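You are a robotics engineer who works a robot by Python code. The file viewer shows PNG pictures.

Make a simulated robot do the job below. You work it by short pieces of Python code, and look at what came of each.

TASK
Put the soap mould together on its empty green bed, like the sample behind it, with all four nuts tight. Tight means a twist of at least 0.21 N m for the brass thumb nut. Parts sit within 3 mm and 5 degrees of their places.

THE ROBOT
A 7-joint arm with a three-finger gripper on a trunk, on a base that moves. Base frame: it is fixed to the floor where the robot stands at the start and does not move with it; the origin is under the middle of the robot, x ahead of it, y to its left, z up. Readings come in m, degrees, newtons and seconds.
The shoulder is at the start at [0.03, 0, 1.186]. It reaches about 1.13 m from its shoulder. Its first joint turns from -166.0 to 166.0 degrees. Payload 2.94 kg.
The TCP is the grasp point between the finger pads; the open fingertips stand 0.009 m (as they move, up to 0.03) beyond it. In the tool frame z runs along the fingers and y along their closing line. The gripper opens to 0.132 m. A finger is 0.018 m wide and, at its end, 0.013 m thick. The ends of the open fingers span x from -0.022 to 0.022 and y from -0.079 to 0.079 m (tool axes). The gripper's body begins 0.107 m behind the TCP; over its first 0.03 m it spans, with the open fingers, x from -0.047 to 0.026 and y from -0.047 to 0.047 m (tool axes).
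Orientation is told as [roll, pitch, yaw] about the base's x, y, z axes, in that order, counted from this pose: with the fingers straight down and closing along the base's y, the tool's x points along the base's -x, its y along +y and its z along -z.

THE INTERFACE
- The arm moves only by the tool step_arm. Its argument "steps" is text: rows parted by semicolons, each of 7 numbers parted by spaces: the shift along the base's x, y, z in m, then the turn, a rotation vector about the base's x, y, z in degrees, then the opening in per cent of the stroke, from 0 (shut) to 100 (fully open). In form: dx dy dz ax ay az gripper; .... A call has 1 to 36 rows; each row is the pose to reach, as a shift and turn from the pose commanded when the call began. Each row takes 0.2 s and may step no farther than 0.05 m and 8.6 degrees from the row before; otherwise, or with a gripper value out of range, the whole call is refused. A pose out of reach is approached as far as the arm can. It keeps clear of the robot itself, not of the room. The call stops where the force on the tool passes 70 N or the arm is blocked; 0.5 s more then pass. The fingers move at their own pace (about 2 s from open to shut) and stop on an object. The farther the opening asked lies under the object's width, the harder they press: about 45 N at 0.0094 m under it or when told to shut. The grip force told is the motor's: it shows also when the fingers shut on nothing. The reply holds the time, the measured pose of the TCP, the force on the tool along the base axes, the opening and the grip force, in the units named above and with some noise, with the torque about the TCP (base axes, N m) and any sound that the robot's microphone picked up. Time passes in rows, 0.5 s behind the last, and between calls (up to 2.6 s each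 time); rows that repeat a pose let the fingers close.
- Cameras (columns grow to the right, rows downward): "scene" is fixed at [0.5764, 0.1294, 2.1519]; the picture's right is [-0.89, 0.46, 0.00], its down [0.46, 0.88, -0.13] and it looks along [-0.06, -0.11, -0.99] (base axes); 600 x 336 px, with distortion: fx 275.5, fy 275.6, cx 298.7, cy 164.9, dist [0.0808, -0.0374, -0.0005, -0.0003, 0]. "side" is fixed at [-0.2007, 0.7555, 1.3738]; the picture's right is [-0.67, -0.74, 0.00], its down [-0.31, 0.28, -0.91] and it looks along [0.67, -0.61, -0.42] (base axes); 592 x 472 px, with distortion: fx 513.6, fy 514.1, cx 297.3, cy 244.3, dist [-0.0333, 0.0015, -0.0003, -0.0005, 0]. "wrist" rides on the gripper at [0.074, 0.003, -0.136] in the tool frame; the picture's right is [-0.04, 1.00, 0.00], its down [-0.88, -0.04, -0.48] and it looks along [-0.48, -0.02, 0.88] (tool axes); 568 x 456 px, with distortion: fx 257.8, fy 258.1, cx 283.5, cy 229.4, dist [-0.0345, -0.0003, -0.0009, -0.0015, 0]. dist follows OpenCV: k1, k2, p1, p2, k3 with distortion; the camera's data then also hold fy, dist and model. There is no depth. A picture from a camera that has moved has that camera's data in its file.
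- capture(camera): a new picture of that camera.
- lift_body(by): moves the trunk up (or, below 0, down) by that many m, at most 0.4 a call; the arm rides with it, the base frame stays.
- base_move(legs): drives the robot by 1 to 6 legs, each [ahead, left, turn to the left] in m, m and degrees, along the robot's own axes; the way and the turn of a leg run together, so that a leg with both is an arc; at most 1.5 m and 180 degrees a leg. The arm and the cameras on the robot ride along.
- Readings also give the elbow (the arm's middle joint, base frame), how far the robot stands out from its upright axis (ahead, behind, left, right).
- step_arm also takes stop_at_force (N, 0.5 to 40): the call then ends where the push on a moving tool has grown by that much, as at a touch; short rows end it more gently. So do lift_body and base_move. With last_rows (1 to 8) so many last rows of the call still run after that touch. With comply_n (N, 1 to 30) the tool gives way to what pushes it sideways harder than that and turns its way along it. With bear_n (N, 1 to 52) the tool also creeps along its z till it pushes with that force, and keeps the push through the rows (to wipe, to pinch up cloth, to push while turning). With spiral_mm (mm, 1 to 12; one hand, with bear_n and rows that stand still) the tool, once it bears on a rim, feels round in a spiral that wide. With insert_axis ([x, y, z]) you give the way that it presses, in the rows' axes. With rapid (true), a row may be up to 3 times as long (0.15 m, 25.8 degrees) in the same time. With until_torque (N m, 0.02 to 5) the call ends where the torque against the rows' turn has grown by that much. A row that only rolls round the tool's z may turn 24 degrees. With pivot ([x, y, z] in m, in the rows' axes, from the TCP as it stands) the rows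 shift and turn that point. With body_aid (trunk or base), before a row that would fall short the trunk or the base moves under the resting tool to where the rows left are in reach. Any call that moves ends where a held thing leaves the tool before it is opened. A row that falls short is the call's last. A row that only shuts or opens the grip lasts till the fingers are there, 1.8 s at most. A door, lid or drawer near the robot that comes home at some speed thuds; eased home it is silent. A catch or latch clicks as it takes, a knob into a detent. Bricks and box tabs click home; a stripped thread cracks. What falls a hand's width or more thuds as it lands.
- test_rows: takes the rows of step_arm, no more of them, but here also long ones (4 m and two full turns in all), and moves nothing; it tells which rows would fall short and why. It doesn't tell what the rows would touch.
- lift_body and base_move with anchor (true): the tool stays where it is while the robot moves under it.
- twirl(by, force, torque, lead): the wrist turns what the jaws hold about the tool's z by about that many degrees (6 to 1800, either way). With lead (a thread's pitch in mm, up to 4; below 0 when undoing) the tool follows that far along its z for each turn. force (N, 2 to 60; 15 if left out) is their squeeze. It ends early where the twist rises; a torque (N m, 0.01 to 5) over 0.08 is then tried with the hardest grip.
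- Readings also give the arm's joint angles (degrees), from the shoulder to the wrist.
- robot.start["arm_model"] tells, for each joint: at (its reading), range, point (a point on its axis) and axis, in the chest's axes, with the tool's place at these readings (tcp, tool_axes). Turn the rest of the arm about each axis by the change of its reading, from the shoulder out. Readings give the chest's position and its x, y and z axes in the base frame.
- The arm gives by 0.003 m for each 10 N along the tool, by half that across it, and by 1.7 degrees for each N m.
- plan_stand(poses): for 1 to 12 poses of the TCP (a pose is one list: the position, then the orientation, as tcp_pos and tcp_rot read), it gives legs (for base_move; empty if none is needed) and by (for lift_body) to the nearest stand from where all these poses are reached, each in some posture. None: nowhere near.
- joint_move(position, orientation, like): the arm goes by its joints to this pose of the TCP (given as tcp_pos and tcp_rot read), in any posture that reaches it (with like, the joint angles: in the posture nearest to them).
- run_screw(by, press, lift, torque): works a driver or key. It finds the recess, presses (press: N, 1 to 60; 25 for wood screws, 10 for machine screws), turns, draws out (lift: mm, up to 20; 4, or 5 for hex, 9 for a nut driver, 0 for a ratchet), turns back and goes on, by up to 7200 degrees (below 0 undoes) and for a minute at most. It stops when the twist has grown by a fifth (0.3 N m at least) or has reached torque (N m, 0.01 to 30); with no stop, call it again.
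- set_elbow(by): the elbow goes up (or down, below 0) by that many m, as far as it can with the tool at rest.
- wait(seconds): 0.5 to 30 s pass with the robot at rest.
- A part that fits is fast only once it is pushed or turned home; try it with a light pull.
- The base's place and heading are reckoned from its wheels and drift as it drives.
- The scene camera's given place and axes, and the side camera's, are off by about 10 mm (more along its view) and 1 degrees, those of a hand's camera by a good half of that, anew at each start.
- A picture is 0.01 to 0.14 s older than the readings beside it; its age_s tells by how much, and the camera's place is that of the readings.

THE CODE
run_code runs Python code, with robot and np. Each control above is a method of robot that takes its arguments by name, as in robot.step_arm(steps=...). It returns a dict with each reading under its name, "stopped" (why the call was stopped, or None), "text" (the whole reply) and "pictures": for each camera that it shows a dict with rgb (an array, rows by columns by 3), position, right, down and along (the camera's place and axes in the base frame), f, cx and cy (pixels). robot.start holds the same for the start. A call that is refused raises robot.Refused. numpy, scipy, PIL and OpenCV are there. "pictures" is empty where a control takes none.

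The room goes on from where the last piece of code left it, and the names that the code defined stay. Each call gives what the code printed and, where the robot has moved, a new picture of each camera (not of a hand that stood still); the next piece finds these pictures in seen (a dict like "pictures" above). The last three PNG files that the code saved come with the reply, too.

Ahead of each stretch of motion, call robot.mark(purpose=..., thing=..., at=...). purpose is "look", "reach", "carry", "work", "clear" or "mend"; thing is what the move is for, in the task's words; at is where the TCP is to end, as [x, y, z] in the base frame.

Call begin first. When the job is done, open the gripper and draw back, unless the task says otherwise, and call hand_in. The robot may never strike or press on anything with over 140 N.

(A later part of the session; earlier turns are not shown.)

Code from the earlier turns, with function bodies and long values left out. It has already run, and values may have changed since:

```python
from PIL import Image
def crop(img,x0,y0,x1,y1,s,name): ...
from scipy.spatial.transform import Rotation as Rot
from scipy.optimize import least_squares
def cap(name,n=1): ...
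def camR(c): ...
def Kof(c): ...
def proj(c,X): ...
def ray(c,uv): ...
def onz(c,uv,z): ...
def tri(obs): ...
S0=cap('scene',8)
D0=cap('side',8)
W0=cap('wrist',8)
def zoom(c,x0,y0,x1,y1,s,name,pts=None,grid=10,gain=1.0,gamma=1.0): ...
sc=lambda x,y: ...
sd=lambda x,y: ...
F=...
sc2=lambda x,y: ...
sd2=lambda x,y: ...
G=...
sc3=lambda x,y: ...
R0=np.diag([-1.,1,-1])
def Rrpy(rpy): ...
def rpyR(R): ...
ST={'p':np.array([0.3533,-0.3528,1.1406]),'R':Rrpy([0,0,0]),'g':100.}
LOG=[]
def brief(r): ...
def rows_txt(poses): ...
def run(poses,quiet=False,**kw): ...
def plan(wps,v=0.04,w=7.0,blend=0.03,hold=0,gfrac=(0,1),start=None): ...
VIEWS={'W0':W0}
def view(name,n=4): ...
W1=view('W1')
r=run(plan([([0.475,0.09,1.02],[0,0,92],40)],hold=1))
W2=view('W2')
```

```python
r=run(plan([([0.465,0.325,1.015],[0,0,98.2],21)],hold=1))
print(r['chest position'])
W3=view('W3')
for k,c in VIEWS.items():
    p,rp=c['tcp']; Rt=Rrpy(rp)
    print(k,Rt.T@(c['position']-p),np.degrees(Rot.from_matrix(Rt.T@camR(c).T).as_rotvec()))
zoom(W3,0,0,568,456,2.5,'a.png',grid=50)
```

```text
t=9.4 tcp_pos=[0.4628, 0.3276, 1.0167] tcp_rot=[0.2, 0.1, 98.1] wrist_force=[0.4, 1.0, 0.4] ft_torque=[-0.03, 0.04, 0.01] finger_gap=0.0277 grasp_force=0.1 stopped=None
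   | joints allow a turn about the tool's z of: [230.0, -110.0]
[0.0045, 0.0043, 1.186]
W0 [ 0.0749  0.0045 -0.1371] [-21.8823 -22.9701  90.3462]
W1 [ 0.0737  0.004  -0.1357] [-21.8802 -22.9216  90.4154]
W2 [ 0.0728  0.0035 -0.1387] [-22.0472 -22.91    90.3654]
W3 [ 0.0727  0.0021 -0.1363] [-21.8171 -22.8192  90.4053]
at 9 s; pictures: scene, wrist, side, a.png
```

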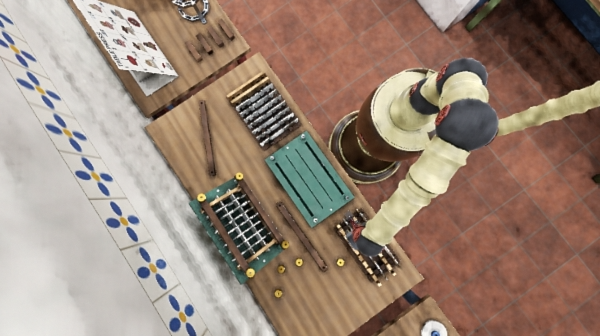

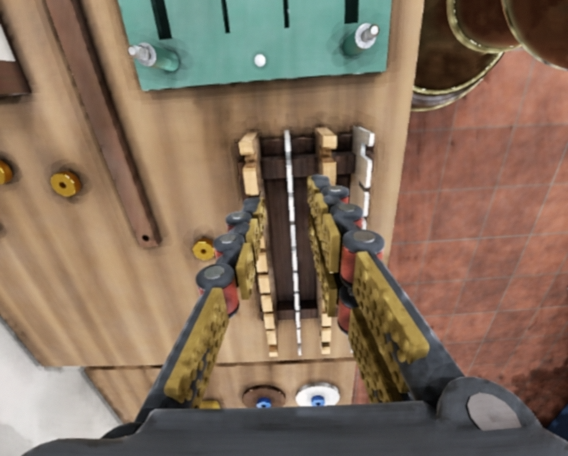

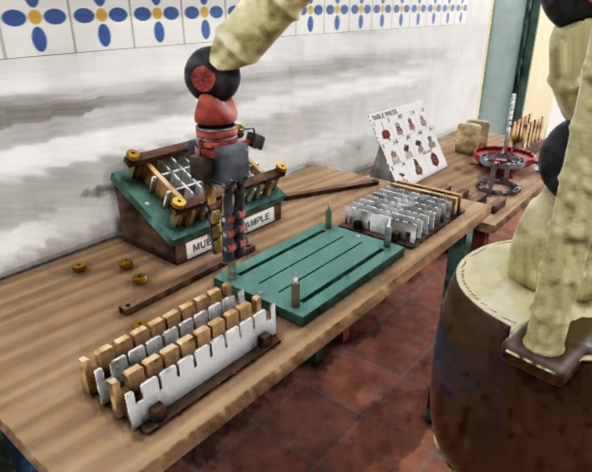

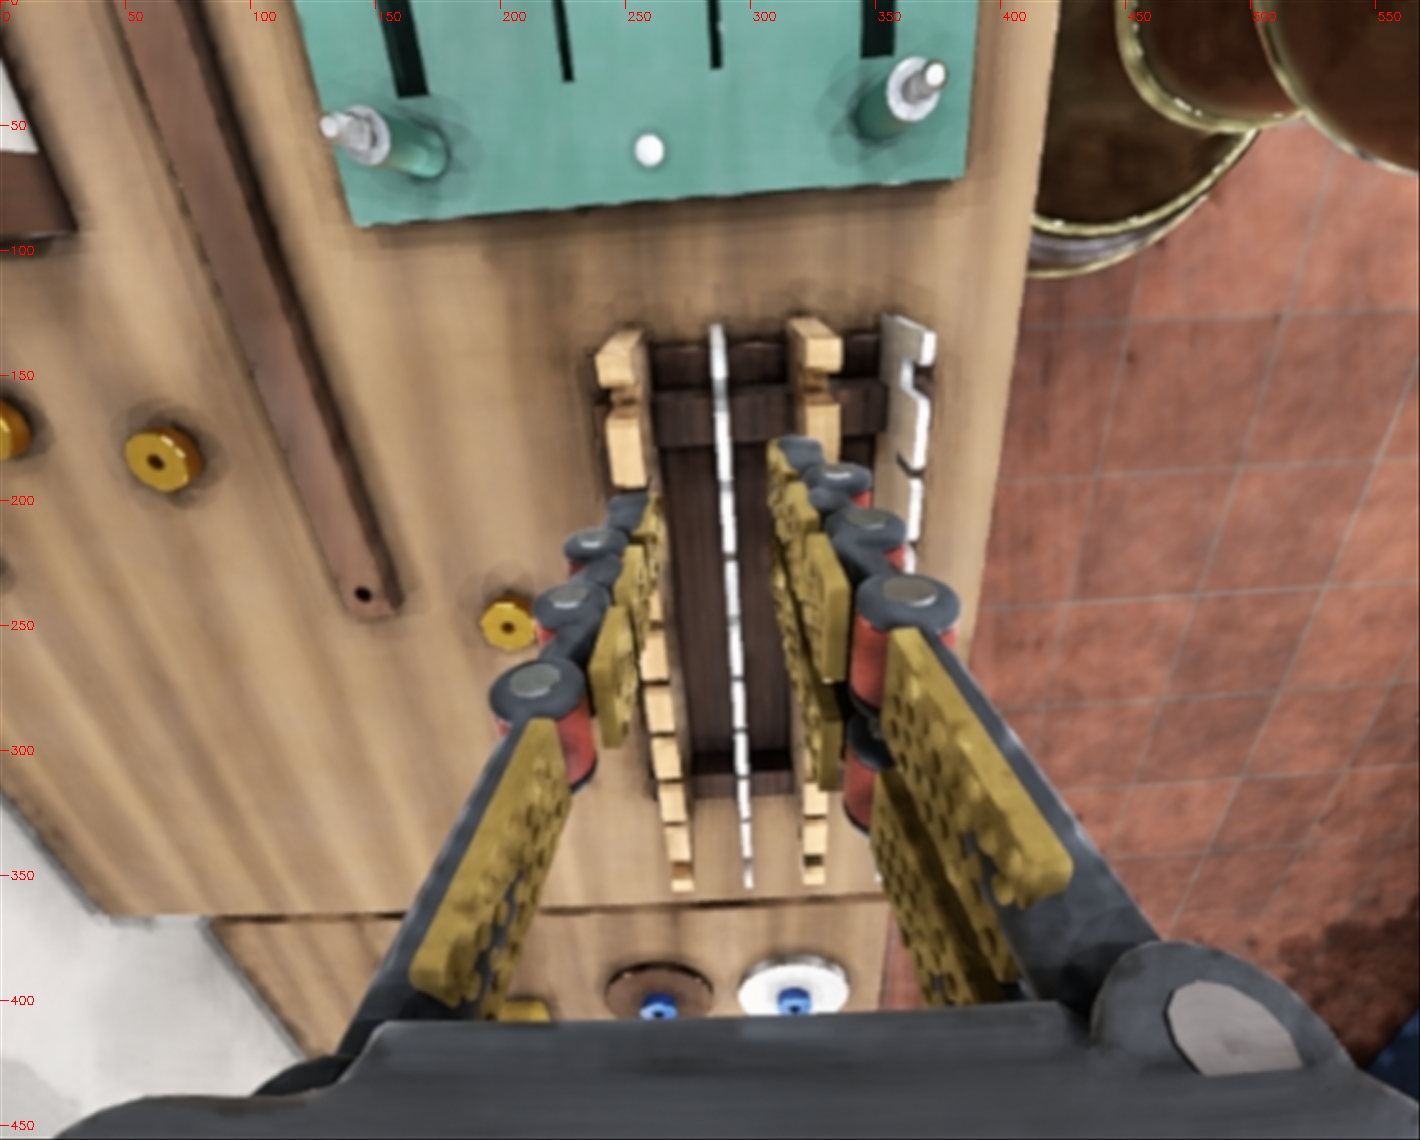

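```python
from scipy.ndimage import map_coordinates, gaussian_filter
def adj(c,d):
    """camera with pose corrected by d=(t in cam axes, rotvec in cam axes)"""
    R=camR(c); o=dict(c); o['position']=np.array(c['position'])+R.T@d[:3]
    R2=Rot.from_rotvec(d[3:6]).as_matrix().T@R; o['right'],o['down'],o['along']=R2; return o
def bedpt(b,u,v,w=0):
    cy,sy=np.cos(b[3]),np.sin(b[3]); return np.array([b[0]+u*cy-v*sy,b[1]+u*sy+v*cy,b[2]+w])
w25=lambda x,y:np.array([x/2.5,y/2.5])
# b: cx cy z yaw Hu Hv gw gt gl ww wt pu pv ph sv
b0=np.array([0.495,0.066,0.884,np.radians(8.2),0.1188,0.188,0.0839,0.027,0.147,0.012,0.004,0.0835,0.165,0.067,0.172])
def bedfeat(b):
    d={'cNR':(-b[4],-b[5],0),'cFR':(b[4],-b[5],0),'cFL':(b[4],b[5],0),'cNL':(-b[4],b[5],0),'sR':(0,-b[14],0.0005),'sL':(0,b[14],0.0005)}
    for i,u in enumerate([-b[6],-b[7],b[7],b[6]]): d[f'g{i}R']=(u,-b[8],0); d[f'g{i}L']=(u,b[8],0)
    d.update(pNR=(-b[11],-b[12],b[13]),pFR=(b[11],-b[12],b[13]),pFL=(b[11],b[12],b[13]),pNL=(-b[11],b[12],b[13]))
    return {k:bedpt(b,*v) for k,v in d.items()}
OBS=[]
for k,(a,b) in F.items(): OBS+= [('S0',k,a),('D0',k,b)]
OBS+=[('W1',k,w25(*v)) for k,v in dict(cNR=(553,224),cNL=(1216,491),sR=(528,472),g0R=(616,332),g1R=(585,440),g2R=(560,528),g3R=(539,611),g3L=(968,738),pNR=(547,341),pFL=(1032,826)).items()]
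OBS+=[('W2',k,w25(*v)) for k,v in dict(g1L=(719,613),g2L=(622,628),sL=(679,658)).items()]
OBS+=[('W3',k,w25(*v)) for k,v in dict(g0L=(878,57),g1L=(716,69),g2L=(568,81),g3L=(413,96),sL=(649,150),cFL=(357,227),cNL=(965,178),pNL=(934,74),pFL=(331,126)).items()]
FREE={'barAR':[('S0',sc3(795,439)),('D0',sd(297,388)),('W1',w25(745,781)),('W2',w25(257,452))],
'barAL':[('S0',sc2(40,864)),('D0',sd2(345,208)),('W3',w25(363,594))],
'nutA':[('S0',sc2(241,806)),('D0',sd2(417,320)),('W2',w25(601,900)),('W3',w25(507,627))],
'nutB':[('S0',sc3(950,897)),('D0',np.array([60+942/12,245+369/12])),('W1',w25(991,909)),('W2',w25(348,827)),('W3',w25(155,461))],
'nutC':[('S0',sc3(805,950)),('D0',np.array([60+787/12,245+192/12])),('W2',w25(226,817))],
'nutD':[('S0',sc3(784,1146)),('D0',np.array([60+220/12,245+230/12])),('W2',w25(199,892))],
'barBR':[('S0',np.array([180+190/9,60+382/9])),('W0',np.array([200+234/6,175+1011/6])),('D0',np.array([300+513/7-.43,160+143/7-.43]))],
'barBL':[('S0',np.array([180+284/9,60+1005/9])),('W0',np.array([200+1001/6,175+1122/6]))],
'tabFR':[('W0',w25(620,1003)),('S0',np.array([140+20/4-.38,40+352/4-.38]))],
}
RAW={'S0':S0,'D0':D0,**VIEWS}
def cams(x):
    return {k:adj(c,x[0:6] if k[0]=='W' else (x[6:12] if k[0]=='S' else x[12:18])) for k,c in RAW.items()}
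fk=list(FREE); X0=np.concatenate([tri([(RAW[v],uv) for v,uv in FREE[k]])[0] for k in fk])
def res(x):
    C=cams(x); b=x[18:33]; bf=bedfeat(b); o=[]
    for v,k,uv in OBS: o+=list((proj(C[v],bf[k])[0]-uv)/0.4)
    for i,k in enumerate(fk):
        for v,uv in FREE[k]: o+=list((proj(C[v],x[33+3*i:36+3*i])[0]-uv)/0.4)
    o+=list(x[0:3]/0.004)+list(x[3:6]/0.008)+list(x[6:9]/0.012)+list(x[9:12]/0.017)+list(x[12:15]/0.012)+list(x[15:18]/0.017)
    return np.array(o)
s=least_squares(res,np.r_[np.zeros(18),b0,X0],loss='soft_l1',x_scale=0.001); xs=s.x
print('wrist',xs[:3],np.degrees(xs[3:6]));print('scene',xs[6:9],np.degrees(xs[9:12]));print('side',xs[12:15],np.degrees(xs[15:18]));print('bed',xs[18:33],np.degrees(xs[21]))
for i,k in enumerate(fk): print(k,xs[33+3*i:36+3*i])
rr=res(xs)*0.4
for i,(v,k,uv) in enumerate(OBS):
    if v[0]=='W' or np.abs(rr[2*i:2*i+2]).max()>0.8: print(v,k,np.round(rr[2*i:2*i+2],1),end='; ')
print(np.round(rr[2*len(OBS):-18],1))
cov=np.linalg.inv(s.jac.T@s.jac); print(np.sqrt(np.diag(cov))[:22]*1000)
```

```text
wrist [0.0016 0.0011 0.0005] [ 0.0467 -0.5365  0.955 ]
scene [-0.0024 -0.0016  0.0136] [-0.689  -1.1084 -0.5738]
side [-0.0014 -0.0055 -0.0099] [-0.5233 -0.2231  0.0225]
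bed [ 0.5187  0.0597  0.866   0.1482  0.1199  0.1895  0.085   0.0269  0.1493 -0.5517  0.3468  0.0848  0.167   0.0701  0.1733] 8.488458433872268
barAR [0.6944 0.1099 0.858 ]
barAL [0.6391 0.441  0.8574]
nutA [0.5626 0.4545 0.8594]
nutB [0.728  0.3731 0.8591]
nutC [0.8114 0.3632 0.8592]
nutD [0.8692 0.4479 0.8577]
barBR [ 0.8148 -0.4894  0.8588]
barBL [ 0.9077 -0.1689  0.8606]
tabFR [ 1.1055 -0.5068  0.8424]
W1 cNR [-0.3 -0. ]; W1 cNL [0.3 0.9]; W1 sR [ 0.2 -0.1]; W1 g0R [-0.1 -0.4]; W1 g1R [-0.   0.1]; W1 g2R [0.2 0.1]; W1 g3R [-0.6 -0.1]; W1 g3L [-0.4 -0.2]; W1 pNR [0.5 0.1]; W1 pFL [0.2 0.1]; W2 g1L [0.2 0.1]; W2 g2L [-0.1  0. ]; W2 sL [ 0.  -0.3]; W3 g0L [-0.2 -0.2]; W3 g1L [ 0.2 -0.3]; W3 g2L [ 0.4 -0. ]; W3 g3L [0.1 0.2]; W3 sL [0.3 0.4]; W3 cFL [-1.  -0.3]; W3 cNL [-0.6 -0.1]; W3 pNL [-0.   0.1]; W3 pFL [0.  0.1]; [ 0.   0.1  0.2 -0.  -0.1 -0.4 -0.1  0.3 -0.1  0.  -0.1 -0.1  0.1 -0.  -0.1 -0.2 -0.3 -0.2 -0.  -0.1  0.2 -0.  -0.3 -0.1  0.1  0.1  0.   0.3  0.1
 -0.2 -0.   0.1  0.1 -0.  -0.   0.  -0.  -0.  -0.6 -0.1  0.1  0.3 -0.   0.3  0.   0.8 -0.1 -0.   0.1 -0.1  0.1  0.1 -0.1  0.   0.1 -0.  -0.1 -0.1]
Traceback (most recent call last):
  File "code9", line 50, in <module>
    cov=np.linalg.inv(s.jac.T@s.jac); print(np.sqrt(np.diag(cov))[:22]*1000)
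numpy.linalg.LinAlgError: Singular matrix
at 9 s; pictures: none, as the robot has not moved
```

```python
def samp(img,pts):
    return np.stack([map_coordinates(img[...,k],[pts[...,1],pts[...,0]],order=3,mode='nearest',prefilter=False) for k in range(3)],-1)
from scipy.ndimage import spline_filter
def spl(c):
    if 'spl' not in c:
        im=c['f32'] if 'f32' in c else c['rgb'].astype(np.float32)
        c['spl']=np.stack([spline_filter(im[...,k],3) for k in range(3)],-1)
    return c['spl']
for c in RAW.values(): spl(c)
def isgreen(p): return (p[...,1]>p[...,0]+25)&(p[...,1]>110)&(p[...,2]>p[...,0]+8)
def edges(c,A,B,out,n=40,rng=2.5,test=None,chan=lambda p:p[...,1],sign=-1,ming=8):
    """edge points near 3D segment AB; out: 3D direction to the outer side; sign: gradient sign going outward"""
    t=np.linspace(0,1,n)[:,None]; X=A+(B-A)*t
    ok=((X-c['position'])@camR(c)[2])>0.03
    Y=(X-c['position'])@camR(c).T; ok&=(np.abs(Y[:,0])<1.3*Y[:,2])&(np.abs(Y[:,1])<1.1*Y[:,2])
    p=proj(c,X); tg=proj(c,X+(B-A)*1e-3)-p; tg/=np.linalg.norm(tg,axis=1,keepdims=True); nn=np.c_[-tg[:,1],tg[:,0]]
    po=proj(c,X+np.array(out)*1e-3)-p; nn*=np.sign((po*nn).sum(1))[:,None]
    H,W=c['rgb'].shape[:2]; ok&=(p[:,0]>5)&(p[:,0]<W-6)&(p[:,1]>4)&(p[:,1]<H-5)
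    s=np.arange(-rng-2,rng+2.01,0.1); res=[]
    for i in np.where(ok)[0]:
        pr=np.mean([samp(spl(c),p[i]+s[:,None]*nn[i]+tg[i]*k) for k in (-1,0,1)],0)
        v=chan(pr); g=np.gradient(v,0.1); g=np.abs(g) if sign==0 else g*sign
        j=20+np.argmax(g[20:-20])
        if j==20 or j==len(s)-21 or g[j]<ming: continue
        if test is not None and not test(pr[j-20],pr[j+20]): continue
        lo=j;hi=j
        while lo>0 and g[lo-1]>0.5*g[j]: lo-=1
        while hi<len(g)-1 and g[hi+1]>0.5*g[j]: hi+=1
        w=g[lo:hi+1]-0.5*g[j]; sj=(s[lo:hi+1]*w).sum()/w.sum()
        res.append((t[i,0],*(p[i]+sj*nn[i]),*nn[i]))
    return np.array(res).reshape(-1,5)
def edres(c,A,B,E):
    X=A+(B-A)*E[:,:1]; return ((proj(c,X)-E[:,1:3])*E[:,3:5]).sum(1)
def bedsegs(b):
    S=[]; o=lambda u,v:bedpt(b,u,v)-bedpt(b,0,0)
    for u,w in [(-b[6],b[9]),(-b[7],b[10]),(b[7],b[10]),(b[6],b[9])]:
        for sg in (-1,1): S.append((bedpt(b,u+sg*w/2,-b[8]+.004),bedpt(b,u+sg*w/2,b[8]-.004),o(-sg,0),50,'g'))
        for sg in (-1,1): S.append((bedpt(b,u-w*.2,sg*b[8]),bedpt(b,u+w*.2,sg*b[8]),o(0,-sg),4 if w>0.008 else 2,'e'))
    for sg in (-1,1):
        S.append((bedpt(b,sg*b[4],-b[5]+.004),bedpt(b,sg*b[4],b[5]-.004),o(sg,0),50,'o'))
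        S.append((bedpt(b,-b[4]+.004,sg*b[5]),bedpt(b,b[4]-.004,sg*b[5]),o(0,sg),40,'o'))
    return S
xs[27]=0.012; xs[28]=0.004
def collect(x,names,rng=2.0):
    C=cams(x); ED=[]
    for v in names:
        for i,(A,B,o,n,ty) in enumerate(bedsegs(x[18:33])):
            if ty=='o':
                mid=(A+B)/2
                if (C[v]['position']-mid)@o>-0.01: continue
                E=edges(C[v],A,B,o,n,rng,test=lambda a,b:isgreen(a) and b[0]>b[1],chan=lambda p:p[...,1]-p[...,0],ming=5)
            else: E=edges(C[v],A,B,o,n,rng,test=lambda a,b:isgreen(a))
            if len(E): ED.append((v,i,E))
    return ED
def res2(x):
    C=cams(x); SG=bedsegs(x[18:33]); o=[res(x)]
    for v,i,E in ED: o.append(edres(C[v],SG[i][0],SG[i][1],E)/(0.35 if SG[i][4]!='o' else 0.7))
    return np.concatenate(o)
for it in range(2):
    ED=collect(xs,['W0','W1','W2','W3'])
    s=least_squares(res2,xs,loss='soft_l1',x_scale=0.001); xs=s.x
    print('wrist',xs[:3],np.degrees(xs[3:6]));print('bed',xs[18:33],np.degrees(xs[21]))
C=cams(xs); SG=bedsegs(xs[18:33])
for v,i,E in ED:
    e=edres(C[v],SG[i][0],SG[i][1],E); print(v,i,SG[i][4],len(E),'%.2f %.2f'%(np.median(e),np.std(e)),end=' | ')
cov=np.linalg.inv(s.jac.T@s.jac); print(np.sqrt(np.diag(cov))[:22]*1000)
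zoom(C['W3'],220,115,390,215,8,'a.png'); zoom(C['W3'],240,260,370,365,10,'b.png'); zoom(C['W2'],250,270,370,410,9,'c.png')
```

```text
wrist [-0.0004 -0.0006  0.0053] [-0.0003 -0.5359  0.8239]
bed [0.5212 0.0595 0.8602 0.148  0.1205 0.1912 0.0852 0.0271 0.1506 0.0117 0.0037 0.0852 0.1682 0.0699 0.1747] 8.480394559237629
wrist [-0.0003 -0.0007  0.0053] [ 0.0054 -0.5471  0.8216]
bed [0.5212 0.0595 0.8601 0.1481 0.1205 0.1912 0.0852 0.0271 0.1506 0.0117 0.0037 0.0852 0.1682 0.07   0.1747] 8.483794955412305
W0 0 g 36 -0.29 0.28 | W0 1 g 29 0.05 0.09 | W0 4 g 27 0.11 0.36 | W0 5 g 20 0.25 0.08 | W0 8 g 16 0.22 0.06 | W0 9 g 17 0.21 0.10 | W0 12 g 9 0.04 0.64 | W0 13 g 1 -0.18 0.00 | W0 18 o 3 0.04 0.06 | W1 0 g 42 0.06 0.36 | W1 1 g 28 -0.11 0.18 | W1 2 e 4 -0.17 0.16 | W1 3 e 1 -0.63 0.00 | W1 4 g 32 -0.04 0.09 | W1 5 g 32 0.02 0.07 | W1 6 e 2 -0.00 0.00 | W1 8 g 40 0.05 0.09 | W1 9 g 42 -0.05 0.08 | W1 10 e 2 0.29 0.05 | W1 12 g 50 -0.10 0.09 | W1 13 g 50 -0.08 0.10 | W1 14 e 4 -0.12 0.11 | W1 15 e 4 -0.48 0.07 | W1 17 o 25 -0.21 0.09 | W1 18 o 47 -0.02 0.17 | W1 19 o 8 0.80 0.15 | W2 0 g 26 -0.07 0.12 | W2 1 g 40 0.04 0.30 | W2 4 g 43 -0.02 0.07 | W2 5 g 43 -0.33 0.24 | W2 7 e 2 0.31 0.02 | W2 8 g 37 0.06 0.09 | W2 9 g 35 -0.02 0.08 | W2 11 e 2 0.38 0.06 | W2 12 g 40 0.03 0.09 | W2 13 g 42 0.11 0.06 | W2 16 o 22 0.07 0.11 | W2 18 o 39 -0.08 0.08 | W2 19 o 23 -0.09 0.05 | W3 0 g 2 -0.02 0.12 | W3 1 g 2 0.37 0.19 | W3 3 e 4 -0.09 0.17 | W3 4 g 3 -0.23 0.09 | W3 5 g 3 0.44 0.05 | W3 7 e 2 -0.13 0.03 | W3 8 g 3 -0.08 0.11 | W3 9 g 3 0.38 0.14 | W3 11 e 2 0.18 0.04 | W3 12 g 4 -0.08 0.09 | W3 13 g 4 0.34 0.02 | W3 15 e 4 0.25 0.05 | W3 16 o 7 0.29 0.06 | W3 18 o 7 -0.11 0.10 | [0.4712 2.6431 4.8368 0.5751 0.6233 0.2985 7.6858 7.661  6.2039 5.9058 5.9668 1.7773 2.1862 5.3049 3.1124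 2.145  1.8496 1.6265 0.3949 0.1132 5.4744
 0.3415]
at 9 s; pictures: a.png, b.png, c.png
```

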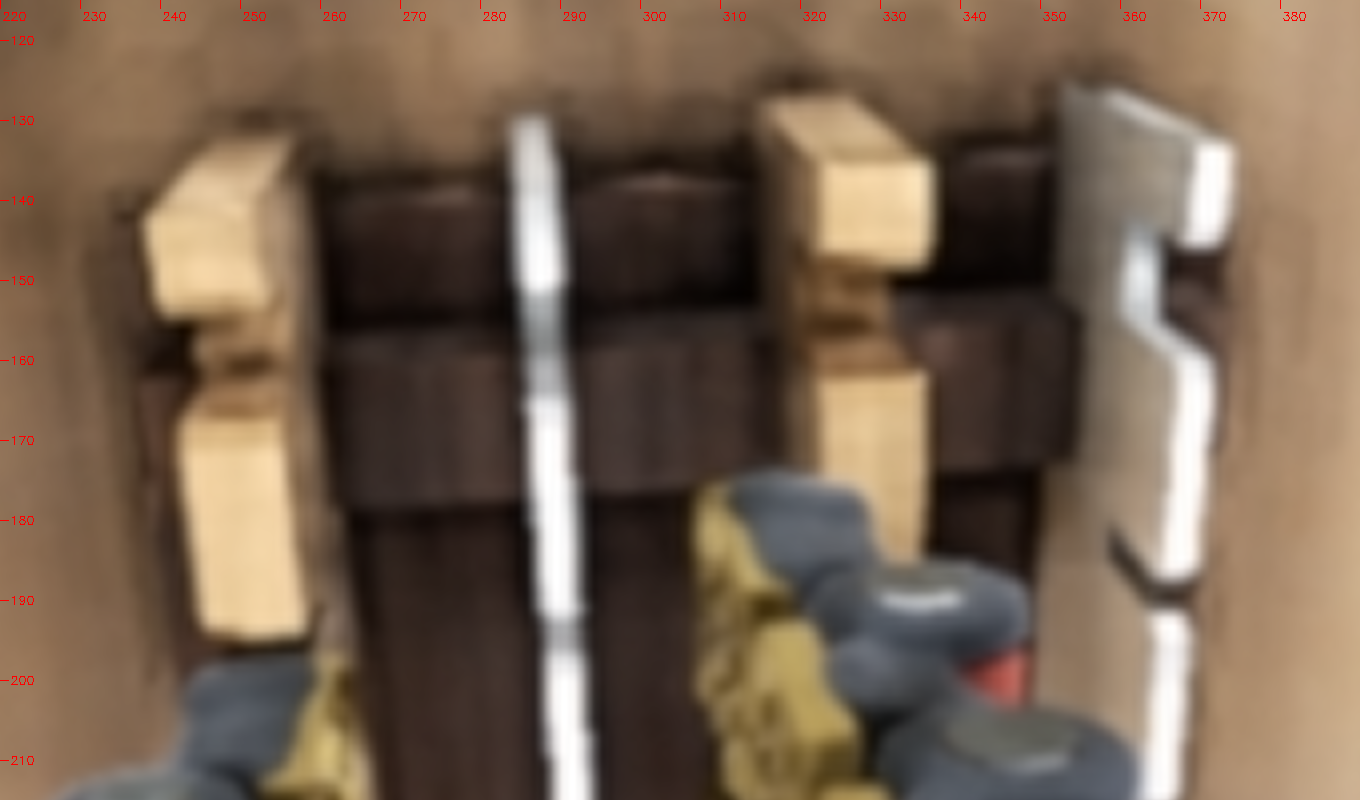

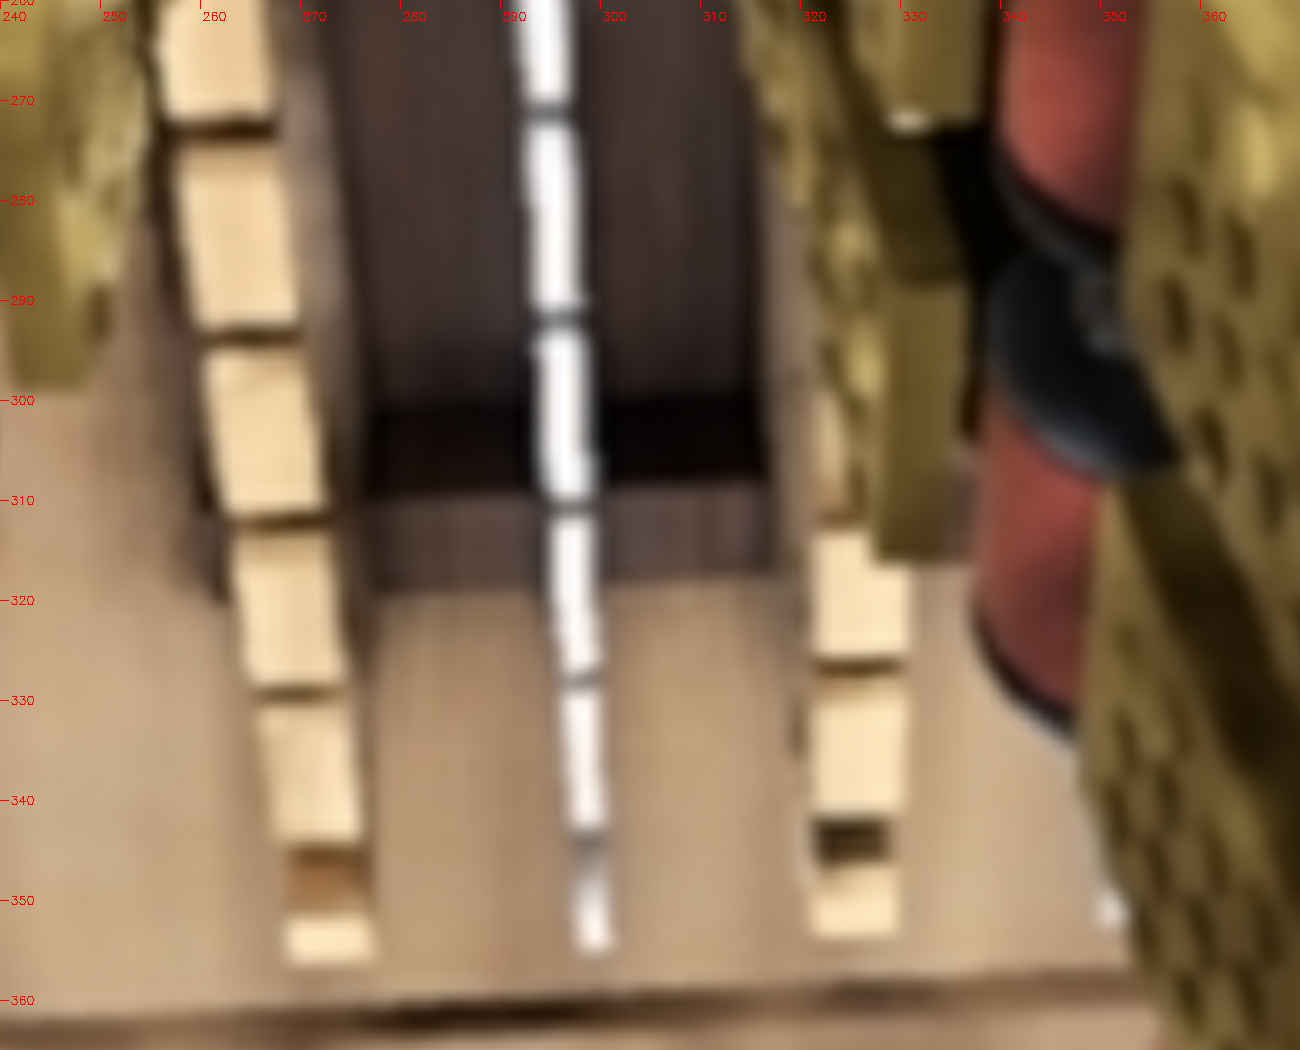

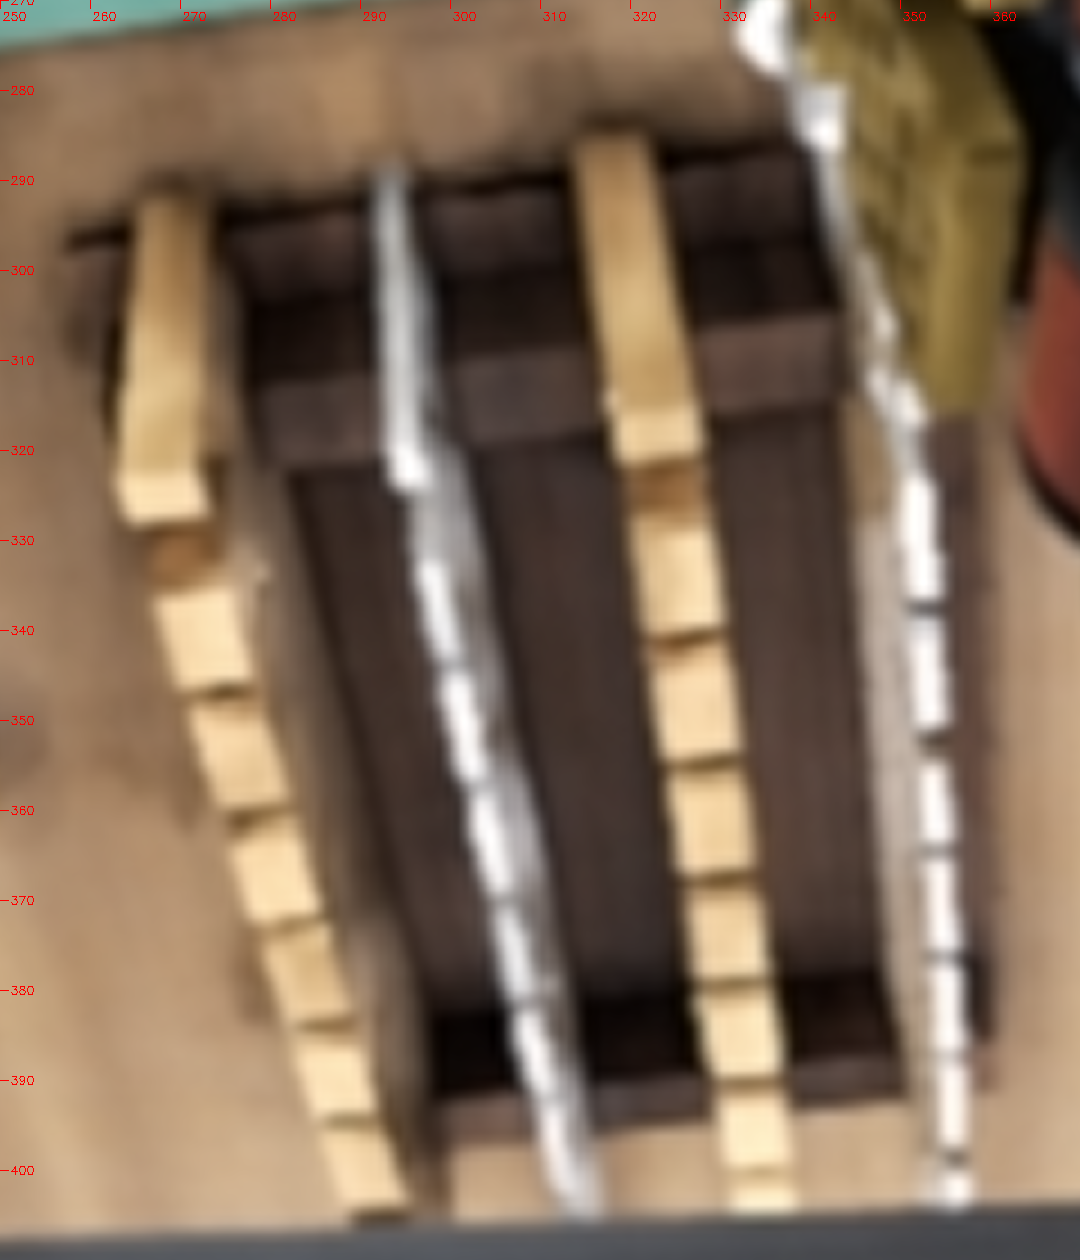

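```python
def mosaic(ims,name,cols=2):
    h=max(i.shape[0] for i in ims); w=max(i.shape[1] for i in ims); rows=(len(ims)+cols-1)//cols
    o=np.zeros((rows*h,cols*w,3),np.uint8)
    for k,i in enumerate(ims): o[(k//cols)*h:(k//cols)*h+i.shape[0],(k%cols)*w:(k%cols)*w+i.shape[1]]=i
    Image.fromarray(o).save(name)
mosaic([zoom(W0,130,200,200,280,8,None),zoom(W0,380,172,450,277,8,None)],'a.png')
mosaic([zoom(W1,160,190,230,270,8,None),zoom(W1,350,165,420,270,8,None)],'b.png')
zoom(W3,195,165,385,325,7,'c.png')
```

```text
at 9 s; pictures: a.png, b.png, c.png
```

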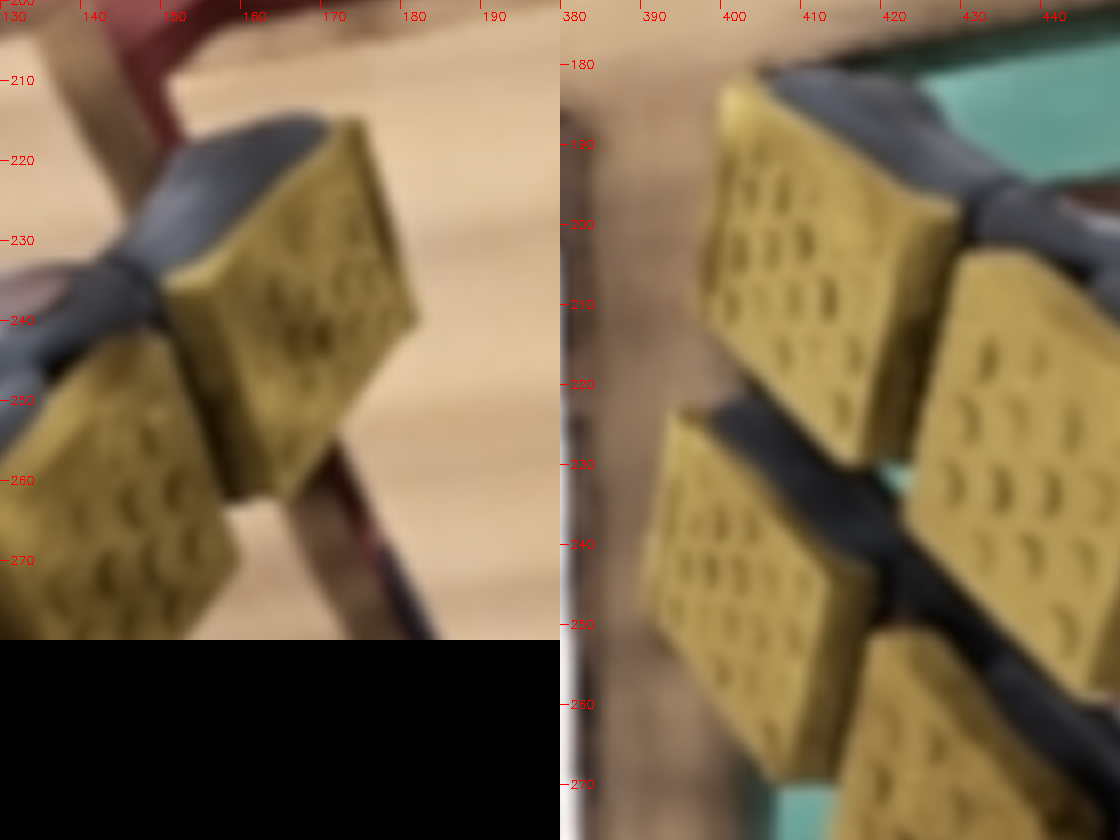

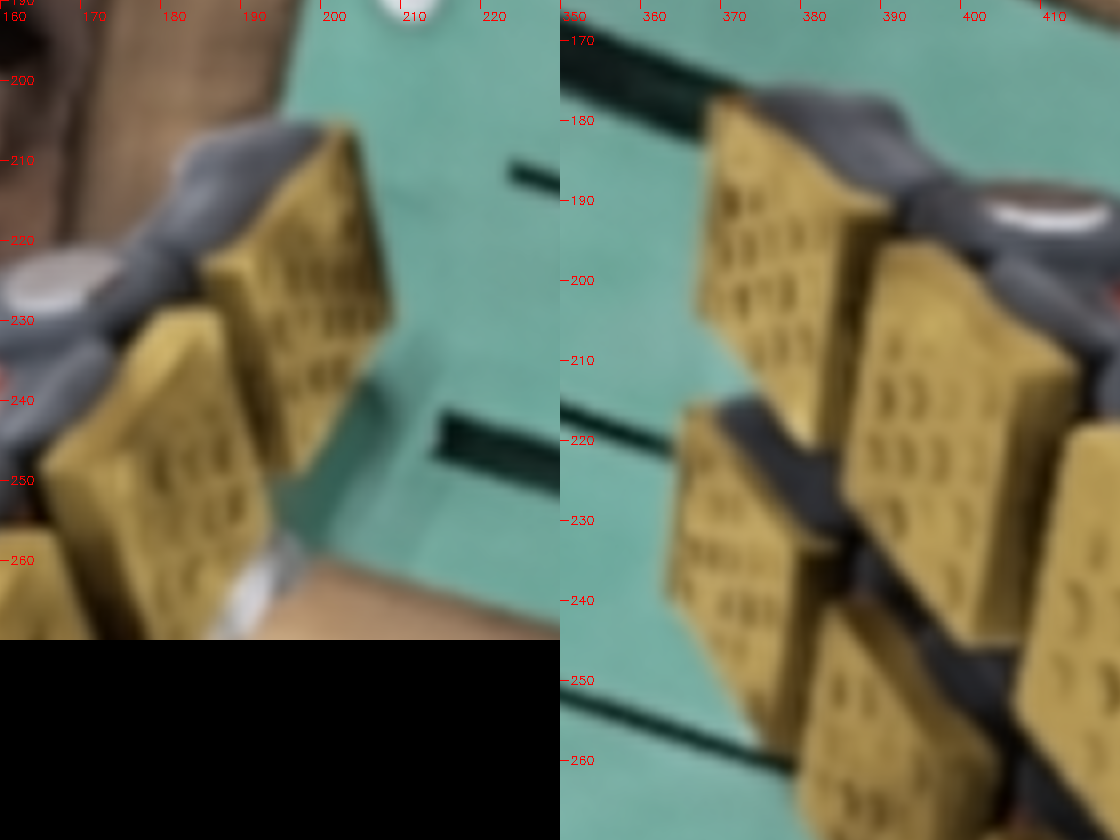

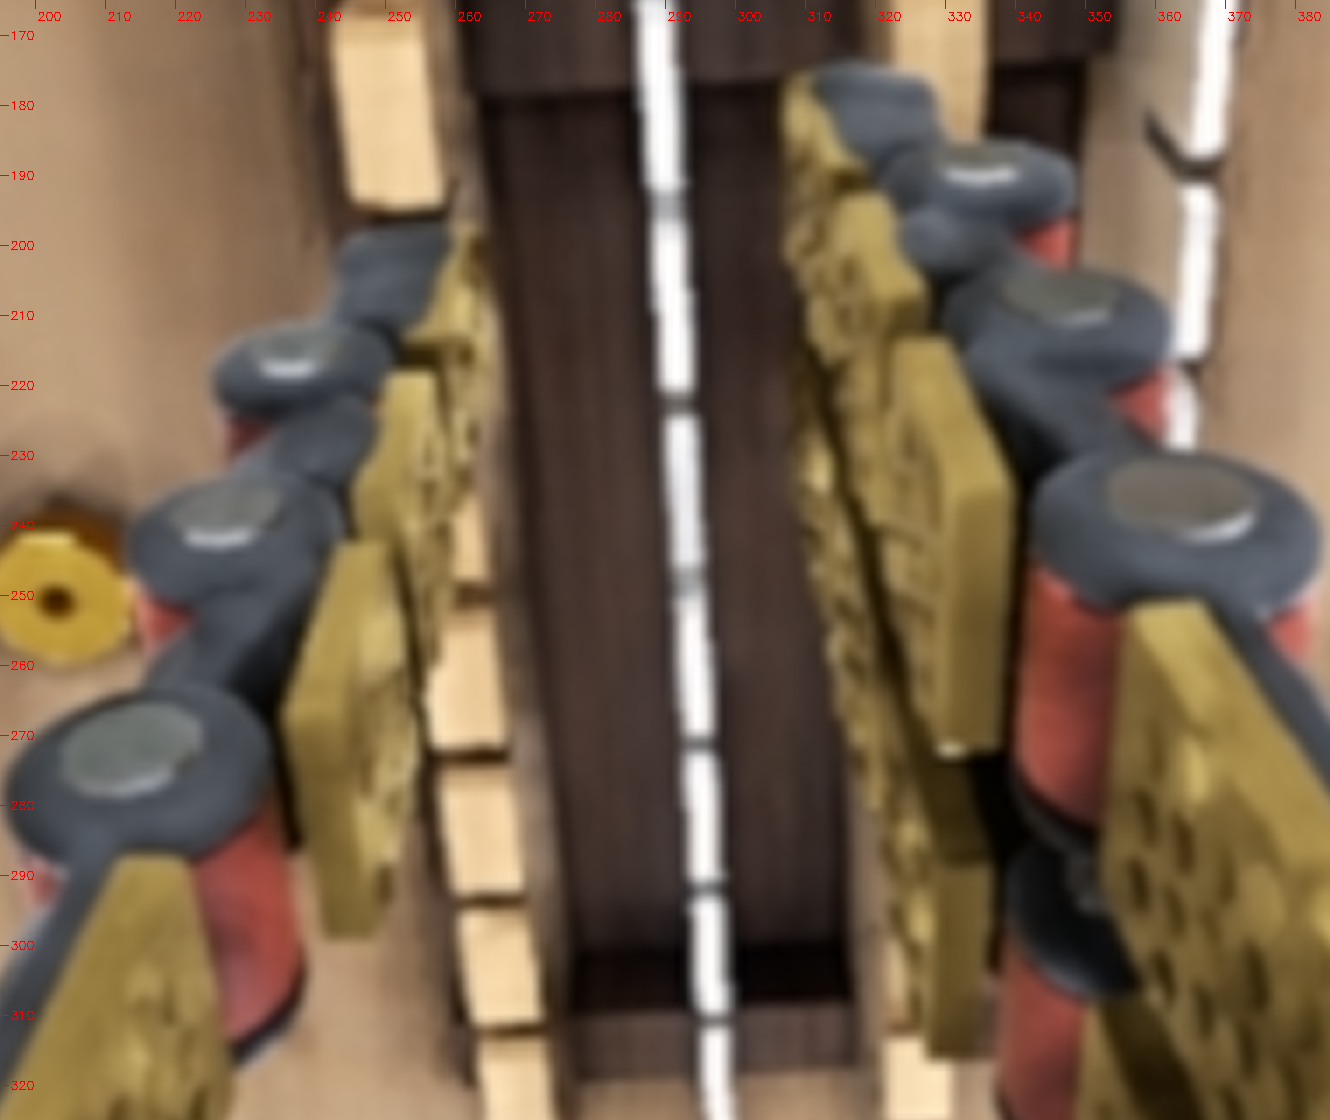

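```python
def mount():
    ts=[];rs=[]
    for k,c in VIEWS.items():
        p,rp=c['tcp']; Rt=Rrpy(rp); ts.append(Rt.T@(c['position']-p)); rs.append(Rt.T@camR(c).T)
    return np.clip(np.mean(ts,0),np.array([0.0735,0.0025,-0.1365]),np.array([0.0745,0.0035,-0.1355])),Rot.from_matrix(rs).mean().as_matrix()
Mt,MR=mount(); print(Mt,MR)
def toolcam(d):
    c=dict(W0); c['position']=Mt; c['right'],c['down'],c['along']=MR.T; return adj(c,d)
TC=toolcam(xs[:6]); print(TC['position'])
def ony(c,uv,y):
    d=ray(c,uv); t=(y-c['position'][1])/d[:,1]; return c['position']+d*t[:,None]
for g,L,Rr in [(0.1322,[(175.3,214.6),(182.3,240)],[(400.3,181.5),(397.6,210.5),(394.3,223.5),(390.2,247.5)]),(0.099,[(204.3,205.6),(209.2,230.5)],[(368.5,177.3),(366.8,204.5),(365.3,216.0),(363.2,239.8)]),(0.0277,[(262.8,197)],[(306.8,176)])]:
    print(g); print(ony(TC,L,-g/2)); print(ony(TC,Rr,g/2))
C=cams(xs)
za=lambda x,y:np.array([220+x/8,115+y/8]); zb=lambda x,y:np.array([240+x/10,260+y/10]); zc=lambda x,y:np.array([250+x/9,270+y/9])
T={'w3 slot-3':[('W3',za(260,648)),('W2',zc(215,692))],'w3 slot0':[('W3',zb(218,128)),('W2',zc(326,1025))],'w3 slot1':[('W3',zb(250,337)),('W2',zc(352,1119))],
'w1 R end':[('W3',za(876,160)),('W2',zc(655,408))],'w3 R end':[('W3',za(200,222)),('W2',zc(158,472))],'s0 slot-3':[('W3',za(1170,592)),('W2',zc(924,607))],
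'w3 L':[('W3',zb(330,940)),('S0',G['w3L'][0]),('D0',G['w3L'][1])],'w1 L':[('W3',zb(855,915)),('S0',G['w1L'][0]),('D0',G['w1L'][1])],'s2 L':[('W3',zb(594,930)),('S0',G['s2L'][0]),('D0',G['s2L'][1])],
'w3 R':[('W3',za(208,268)),('W2',zc(162,496)),('S0',G['w3R'][0]),('D0',G['w3R'][1])],'w1 R':[('W3',za(876,212)),('W2',zc(657,436)),('S0',G['w1R'][0]),('D0',G['w1R'][1])],
's0 R':[('W3',za(1210,195)),('D0',G['s0R'][1])],'s2 R':[('W2',zc(405,468)),('D0',G['s2R'][1])]}
for k,o in T.items(): print(k,*tri([(C[v],uv) for v,uv in o]))
```

```text
[ 0.0736  0.0035 -0.1365] [[-0.0431 -0.8787 -0.4755]
 [ 0.9991 -0.0377 -0.0208]
 [ 0.0004 -0.476   0.8795]]
[ 0.0716  0.0031 -0.1315]
0.1322
[[ 0.01   -0.0661  0.0084]
 [-0.0076 -0.0661  0.0081]]
[[ 0.0228  0.0661  0.0085]
 [ 0.0059  0.0661  0.0061]
 [-0.0035  0.0661  0.0077]
 [-0.021   0.0661  0.008 ]]
0.099
[[ 0.0123 -0.0495  0.0143]
 [-0.0045 -0.0495  0.0132]]
[[ 0.0244  0.0495  0.014 ]
 [ 0.008   0.0495  0.0123]
 [ 0.      0.0495  0.013 ]
 [-0.0169  0.0495  0.0124]]
0.0277
[[ 0.013  -0.0138  0.0216]]
[[0.0263 0.0138 0.017 ]]
w3 slot-3 [0.4951 0.3518 0.9059] [array([-0.6, -0. ]), array([ 0.4, -0. ])]
w3 slot0 [0.4804 0.4458 0.9067] [array([0.8, 0. ]), array([-0.6,  0. ])]
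w3 slot1 [0.4756 0.4781 0.9062] [array([0.4, 0. ]), array([-0.3,  0. ])]
w1 R end [0.4272 0.2881 0.9064] [array([0.2, 0. ]), array([-0.1, -0. ])]
w3 R end [0.5025 0.3012 0.905 ] [array([0.3, 0. ]), array([-0.2,  0. ])]
s0 slot-3 [0.3819 0.3356 0.9052] [array([0.5, 0.1]), array([-0.4, -0.1])]
w3 L [0.4595 0.5924 0.9057] [array([-0.2, -0.5]), array([ 0.1, -0.2]), array([-0.7, -0.3])]
w1 L [0.384  0.5815 0.906 ] [array([-0.1, -0.1]), array([0.1, 0. ]), array([ 0. , -0.1])]
s2 L [0.4217 0.5859 0.9061] [array([-0.3, -0.8]), array([0.3, 0.1]), array([-0.1, -0.4])]
w3 R [0.5016 0.306  0.9059] [array([ 0.1, -0.1]), array([0.2, 0.3]), array([-0.1, -0.1]), array([-0.3,  0.1])]
w1 R [0.4266 0.2941 0.9061] [array([-0.2,  0.4]), array([-0.1, -0.2]), array([ 0. , -0.2]), array([-0.2, -0.1])]
s0 R [0.3882 0.2878 0.9056] [array([ 0.9, -0.8]), array([-0.6,  0.1])]
s2 R [0.4638 0.3003 0.9051] [array([ 0.4, -0.5]), array([-0.4, -0.3])]
at 9 s; pictures: none, as the robot has not moved
```

```python
FING=[((0.009,-0.0661,0.009),(175.3,214.6)),((-0.009,-0.0661,0.009),(182.3,240)),((0.022,0.0661,0.009),(400.3,181.5)),((0.004,0.0661,0.009),(397.6,210.5)),((-0.004,0.0661,0.009),(394.3,223.5)),((-0.022,0.0661,0.009),(390.2,247.5))]
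def res3(x):
    tc=toolcam(x[:6]); f=np.concatenate([(proj(tc,X)[0]-uv)/1.0 for X,uv in FING])
    return np.r_[res2(x),f]
s=least_squares(res3,xs,loss='soft_l1',x_scale=0.001); xs=s.x
print('wrist',xs[:3],np.degrees(xs[3:6]));print('bed',xs[18:33],np.degrees(xs[21])); print(res3(xs)[-12:])
for i,k in enumerate(fk): print(k,xs[33+3*i:36+3*i])
TC=toolcam(xs[:6]); print(TC['position'])
def toolpose(c):
    R=camR(c).T@MR.T; return np.array(c['position'])-R@Mt,R
for k,c in VIEWS.items():
    p,R=toolpose(c); print(k,p,rpyR(R), (p-c['cmd'][0])*1000 if 'cmd' in c else '')
C=cams(xs)
for k,o in T.items(): print(k,*tri([(C[v],uv) for v,uv in o]))
# slots of w3 in W3
sl=[za(260,648),zb(218,128),zb(250,337),zb(280,521),zb(297,694)]
pp=onz(C['W3'],sl,0.906); print(pp, np.linalg.norm(np.diff(pp,axis=0),axis=1))
print(onz(C['W3'],[za(200,212),zb(330,963),za(145,225),za(262,222),zb(288,940),zb(372,940)],0.906))
```

```text
wrist [-0.0007 -0.0005  0.0056] [ 0.0252 -0.5234  0.8278]
bed [0.5215 0.0596 0.8598 0.1482 0.1206 0.1913 0.0852 0.0271 0.1507 0.0117 0.0037 0.0852 0.1684 0.07   0.1748] 8.490390249365845
[ 1.0319  0.8118  1.2741  0.964   0.1398  0.6936 -1.6934  0.6262 -0.2863 -0.4997 -0.1907  0.2414]
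barAR [0.6974 0.1112 0.8519]
barAL [0.6419 0.4436 0.8511]
nutA [0.5649 0.4571 0.8532]
nutB [0.7311 0.3755 0.8528]
nutC [0.8141 0.3658 0.8536]
nutD [0.8718 0.4509 0.8522]
barBR [ 0.8179 -0.4916  0.853 ]
barBL [ 0.9125 -0.1693  0.8528]
tabFR [ 1.1114 -0.5086  0.8352]
[ 0.0713  0.0027 -0.1313]
W0 [ 0.352  -0.3519  1.1412] [0.0371 0.0734 0.0178] 
W1 [ 0.4593 -0.0478  1.0605] [-0.0182 -0.0912 32.0633] [-0.6982  2.1607  0.5184]
W2 [0.4732 0.0928 1.0228] [ 0.0794 -0.0945 91.9255] [-1.77    2.7516  2.8167]
W3 [0.4641 0.3283 1.0163] [ 0.2018  0.2122 98.0937] [-0.8958  3.3483  1.317 ]
w3 slot-3 [0.4954 0.3521 0.9055] [array([-0.6, -0. ]), array([ 0.4, -0. ])]
w3 slot0 [0.4806 0.4462 0.9063] [array([0.8, 0. ]), array([-0.6,  0. ])]
w3 slot1 [0.4758 0.4785 0.9058] [array([0.4, 0. ]), array([-0.3,  0. ])]
w1 R end [0.4274 0.2883 0.9061] [array([0.2, 0. ]), array([-0.1, -0. ])]
w3 R end [0.5027 0.3015 0.9047] [array([0.3, 0. ]), array([-0.2,  0. ])]
s0 slot-3 [0.3821 0.3359 0.9049] [array([0.5, 0.1]), array([-0.4, -0.1])]
w3 L [0.4596 0.5928 0.9053] [array([-0.2, -0.4]), array([ 0.1, -0.2]), array([-0.7, -0.3])]
w1 L [0.3841 0.5819 0.9057] [array([-0.1, -0.1]), array([0.1, 0. ]), array([ 0.1, -0. ])]
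s2 L [0.4218 0.5863 0.9058] [array([-0.2, -0.8]), array([0.3, 0.1]), array([-0.1, -0.4])]
w3 R [0.5018 0.3063 0.9056] [array([ 0.1, -0.1]), array([0.2, 0.3]), array([-0.1, -0.1]), array([-0.3,  0.1])]
w1 R [0.4268 0.2943 0.9059] [array([-0.2,  0.4]), array([-0.1, -0.2]), array([ 0. , -0.1]), array([-0.2, -0.1])]
s0 R [0.3884 0.2881 0.9054] [array([ 0.8, -0.8]), array([-0.6,  0.1])]
s2 R [0.4641 0.3006 0.9048] [array([ 0.4, -0.5]), array([-0.4, -0.3])]
[[0.4947 0.3519 0.906 ]
 [0.4816 0.4465 0.906 ]
 [0.4763 0.4783 0.906 ]
 [0.471  0.5093 0.906 ]
 [0.467  0.5414 0.906 ]] [0.0955 0.0323 0.0314 0.0324]
[[0.5028 0.3002 0.906 ]
 [0.459  0.5981 0.906 ]
 [0.509  0.3021 0.906 ]
 [0.4958 0.3007 0.906 ]
 [0.4655 0.5933 0.906 ]
 [0.4533 0.5924 0.906 ]]
at 9 s; pictures: none, as the robot has not moved
```

```python
for i in range(6):
    r=robot.wait(seconds=0.5); c=robot.capture(camera='wrist')['pictures']['wrist']
    p,R=toolpose(c)
    print(r['t'],r['tcp_pos'],r['tcp_rot'],r['wrist_force'],r['chest position'],'|',p,rpyR(R),np.abs(c['rgb']-W3['f32']).mean())
```

```text
9.9 [0.4629, 0.3276, 1.0166] [0.3, 0.1, 98.0] [-0.2, -0.4, -0.9] [0.0046, 0.0043, 1.186] | [0.4643 0.3283 1.0162] [ 0.2299  0.2341 98.0875] 4.556614
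10.4 [0.4629, 0.3276, 1.0165] [0.3, 0.1, 98.1] [0.4, 0.6, 1.4] [0.0046, 0.0043, 1.186] | [0.4642 0.3283 1.0161] [ 0.2354  0.2375 98.0889] 14.298547
10.9 [0.4629, 0.3276, 1.0165] [0.3, 0.1, 98.1] [0.5, 0.3, -0.9] [0.0046, 0.0043, 1.186] | [0.4642 0.3283 1.0161] [ 0.2353  0.235  98.0889] 8.296033
11.4 [0.4629, 0.3276, 1.0165] [0.3, 0.1, 98.1] [-0.5, 0.3, 0.0] [0.0046, 0.0043, 1.186] | [0.4642 0.3283 1.0161] [ 0.2353  0.235  98.0889] 5.059151
11.9 [0.4629, 0.3276, 1.0165] [0.3, 0.1, 98.1] [0.8, -0.2, -0.7] [0.0046, 0.0043, 1.186] | [0.4642 0.3283 1.0161] [ 0.2353  0.235  98.0889] 5.9380364
12.4 [0.4629, 0.3276, 1.0165] [0.3, 0.1, 98.1] [0.2, -0.4, -0.3] [0.0046, 0.0043, 1.186] | [0.4642 0.3283 1.0161] [ 0.2353  0.235  98.0889] 3.771183
at 12 s; pictures: scene, wrist, side
```

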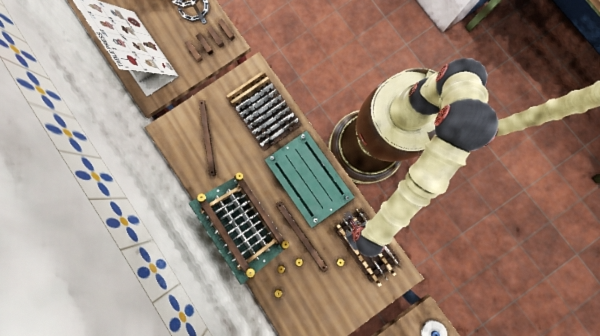

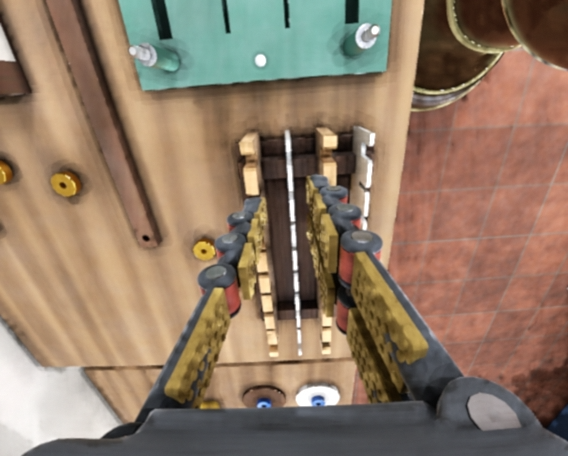

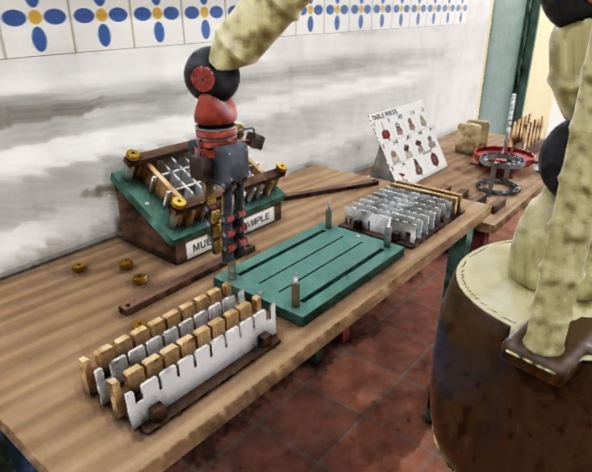

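```python
OFF=np.array([-0.0015,0.003,0.0013])
tgt=np.array([0.4812,0.4467,0.914])
robot.mark(purpose='reach',thing='long wooden wall',at=tgt.tolist())
r=run(plan([(tgt-OFF+[0,0,0.05],[0,0,98.45],18),(tgt-OFF+[0,0,0.03],None,None)],hold=1,v=0.035))
W4=view('W4'); p,R=toolpose(W4); print(p,rpyR(R),(p-ST['p'])*1000,(np.array(r['tcp_pos'])-ST['p'])*1000)
c=adj(W4,xs[:6])
a=np.radians(8.4); ev=np.array([-np.sin(a),np.cos(a),0]); eu=np.array([np.cos(a),np.sin(a),0])
pts=[np.array([0.4812,0.4467,0.906])+ev*0.032*k+eu*s for k in range(-3,5) for s in (-0.006,0.006)]
zoom(c,180,0,400,400,3.2,'a.png',pts=proj(c,pts),grid=20)
```

```text
t=14.3 tcp_pos=[0.4836, 0.445, 0.9429] tcp_rot=[0.0, -0.1, 98.2] wrist_force=[0.4, -0.2, 0.1] ft_torque=[-0.01, 0.0, 0.04] finger_gap=0.0233 grasp_force=0.0 stopped=None
   | joints allow a turn about the tool's z of: [220.0, -110.0]
[0.483  0.4458 0.9427] [ 0.0851 -0.0917 98.2035] [0.3366 2.0911 0.0129] [0.9 1.3 0.2]
at 14 s; pictures: scene, wrist, side, a.png
```

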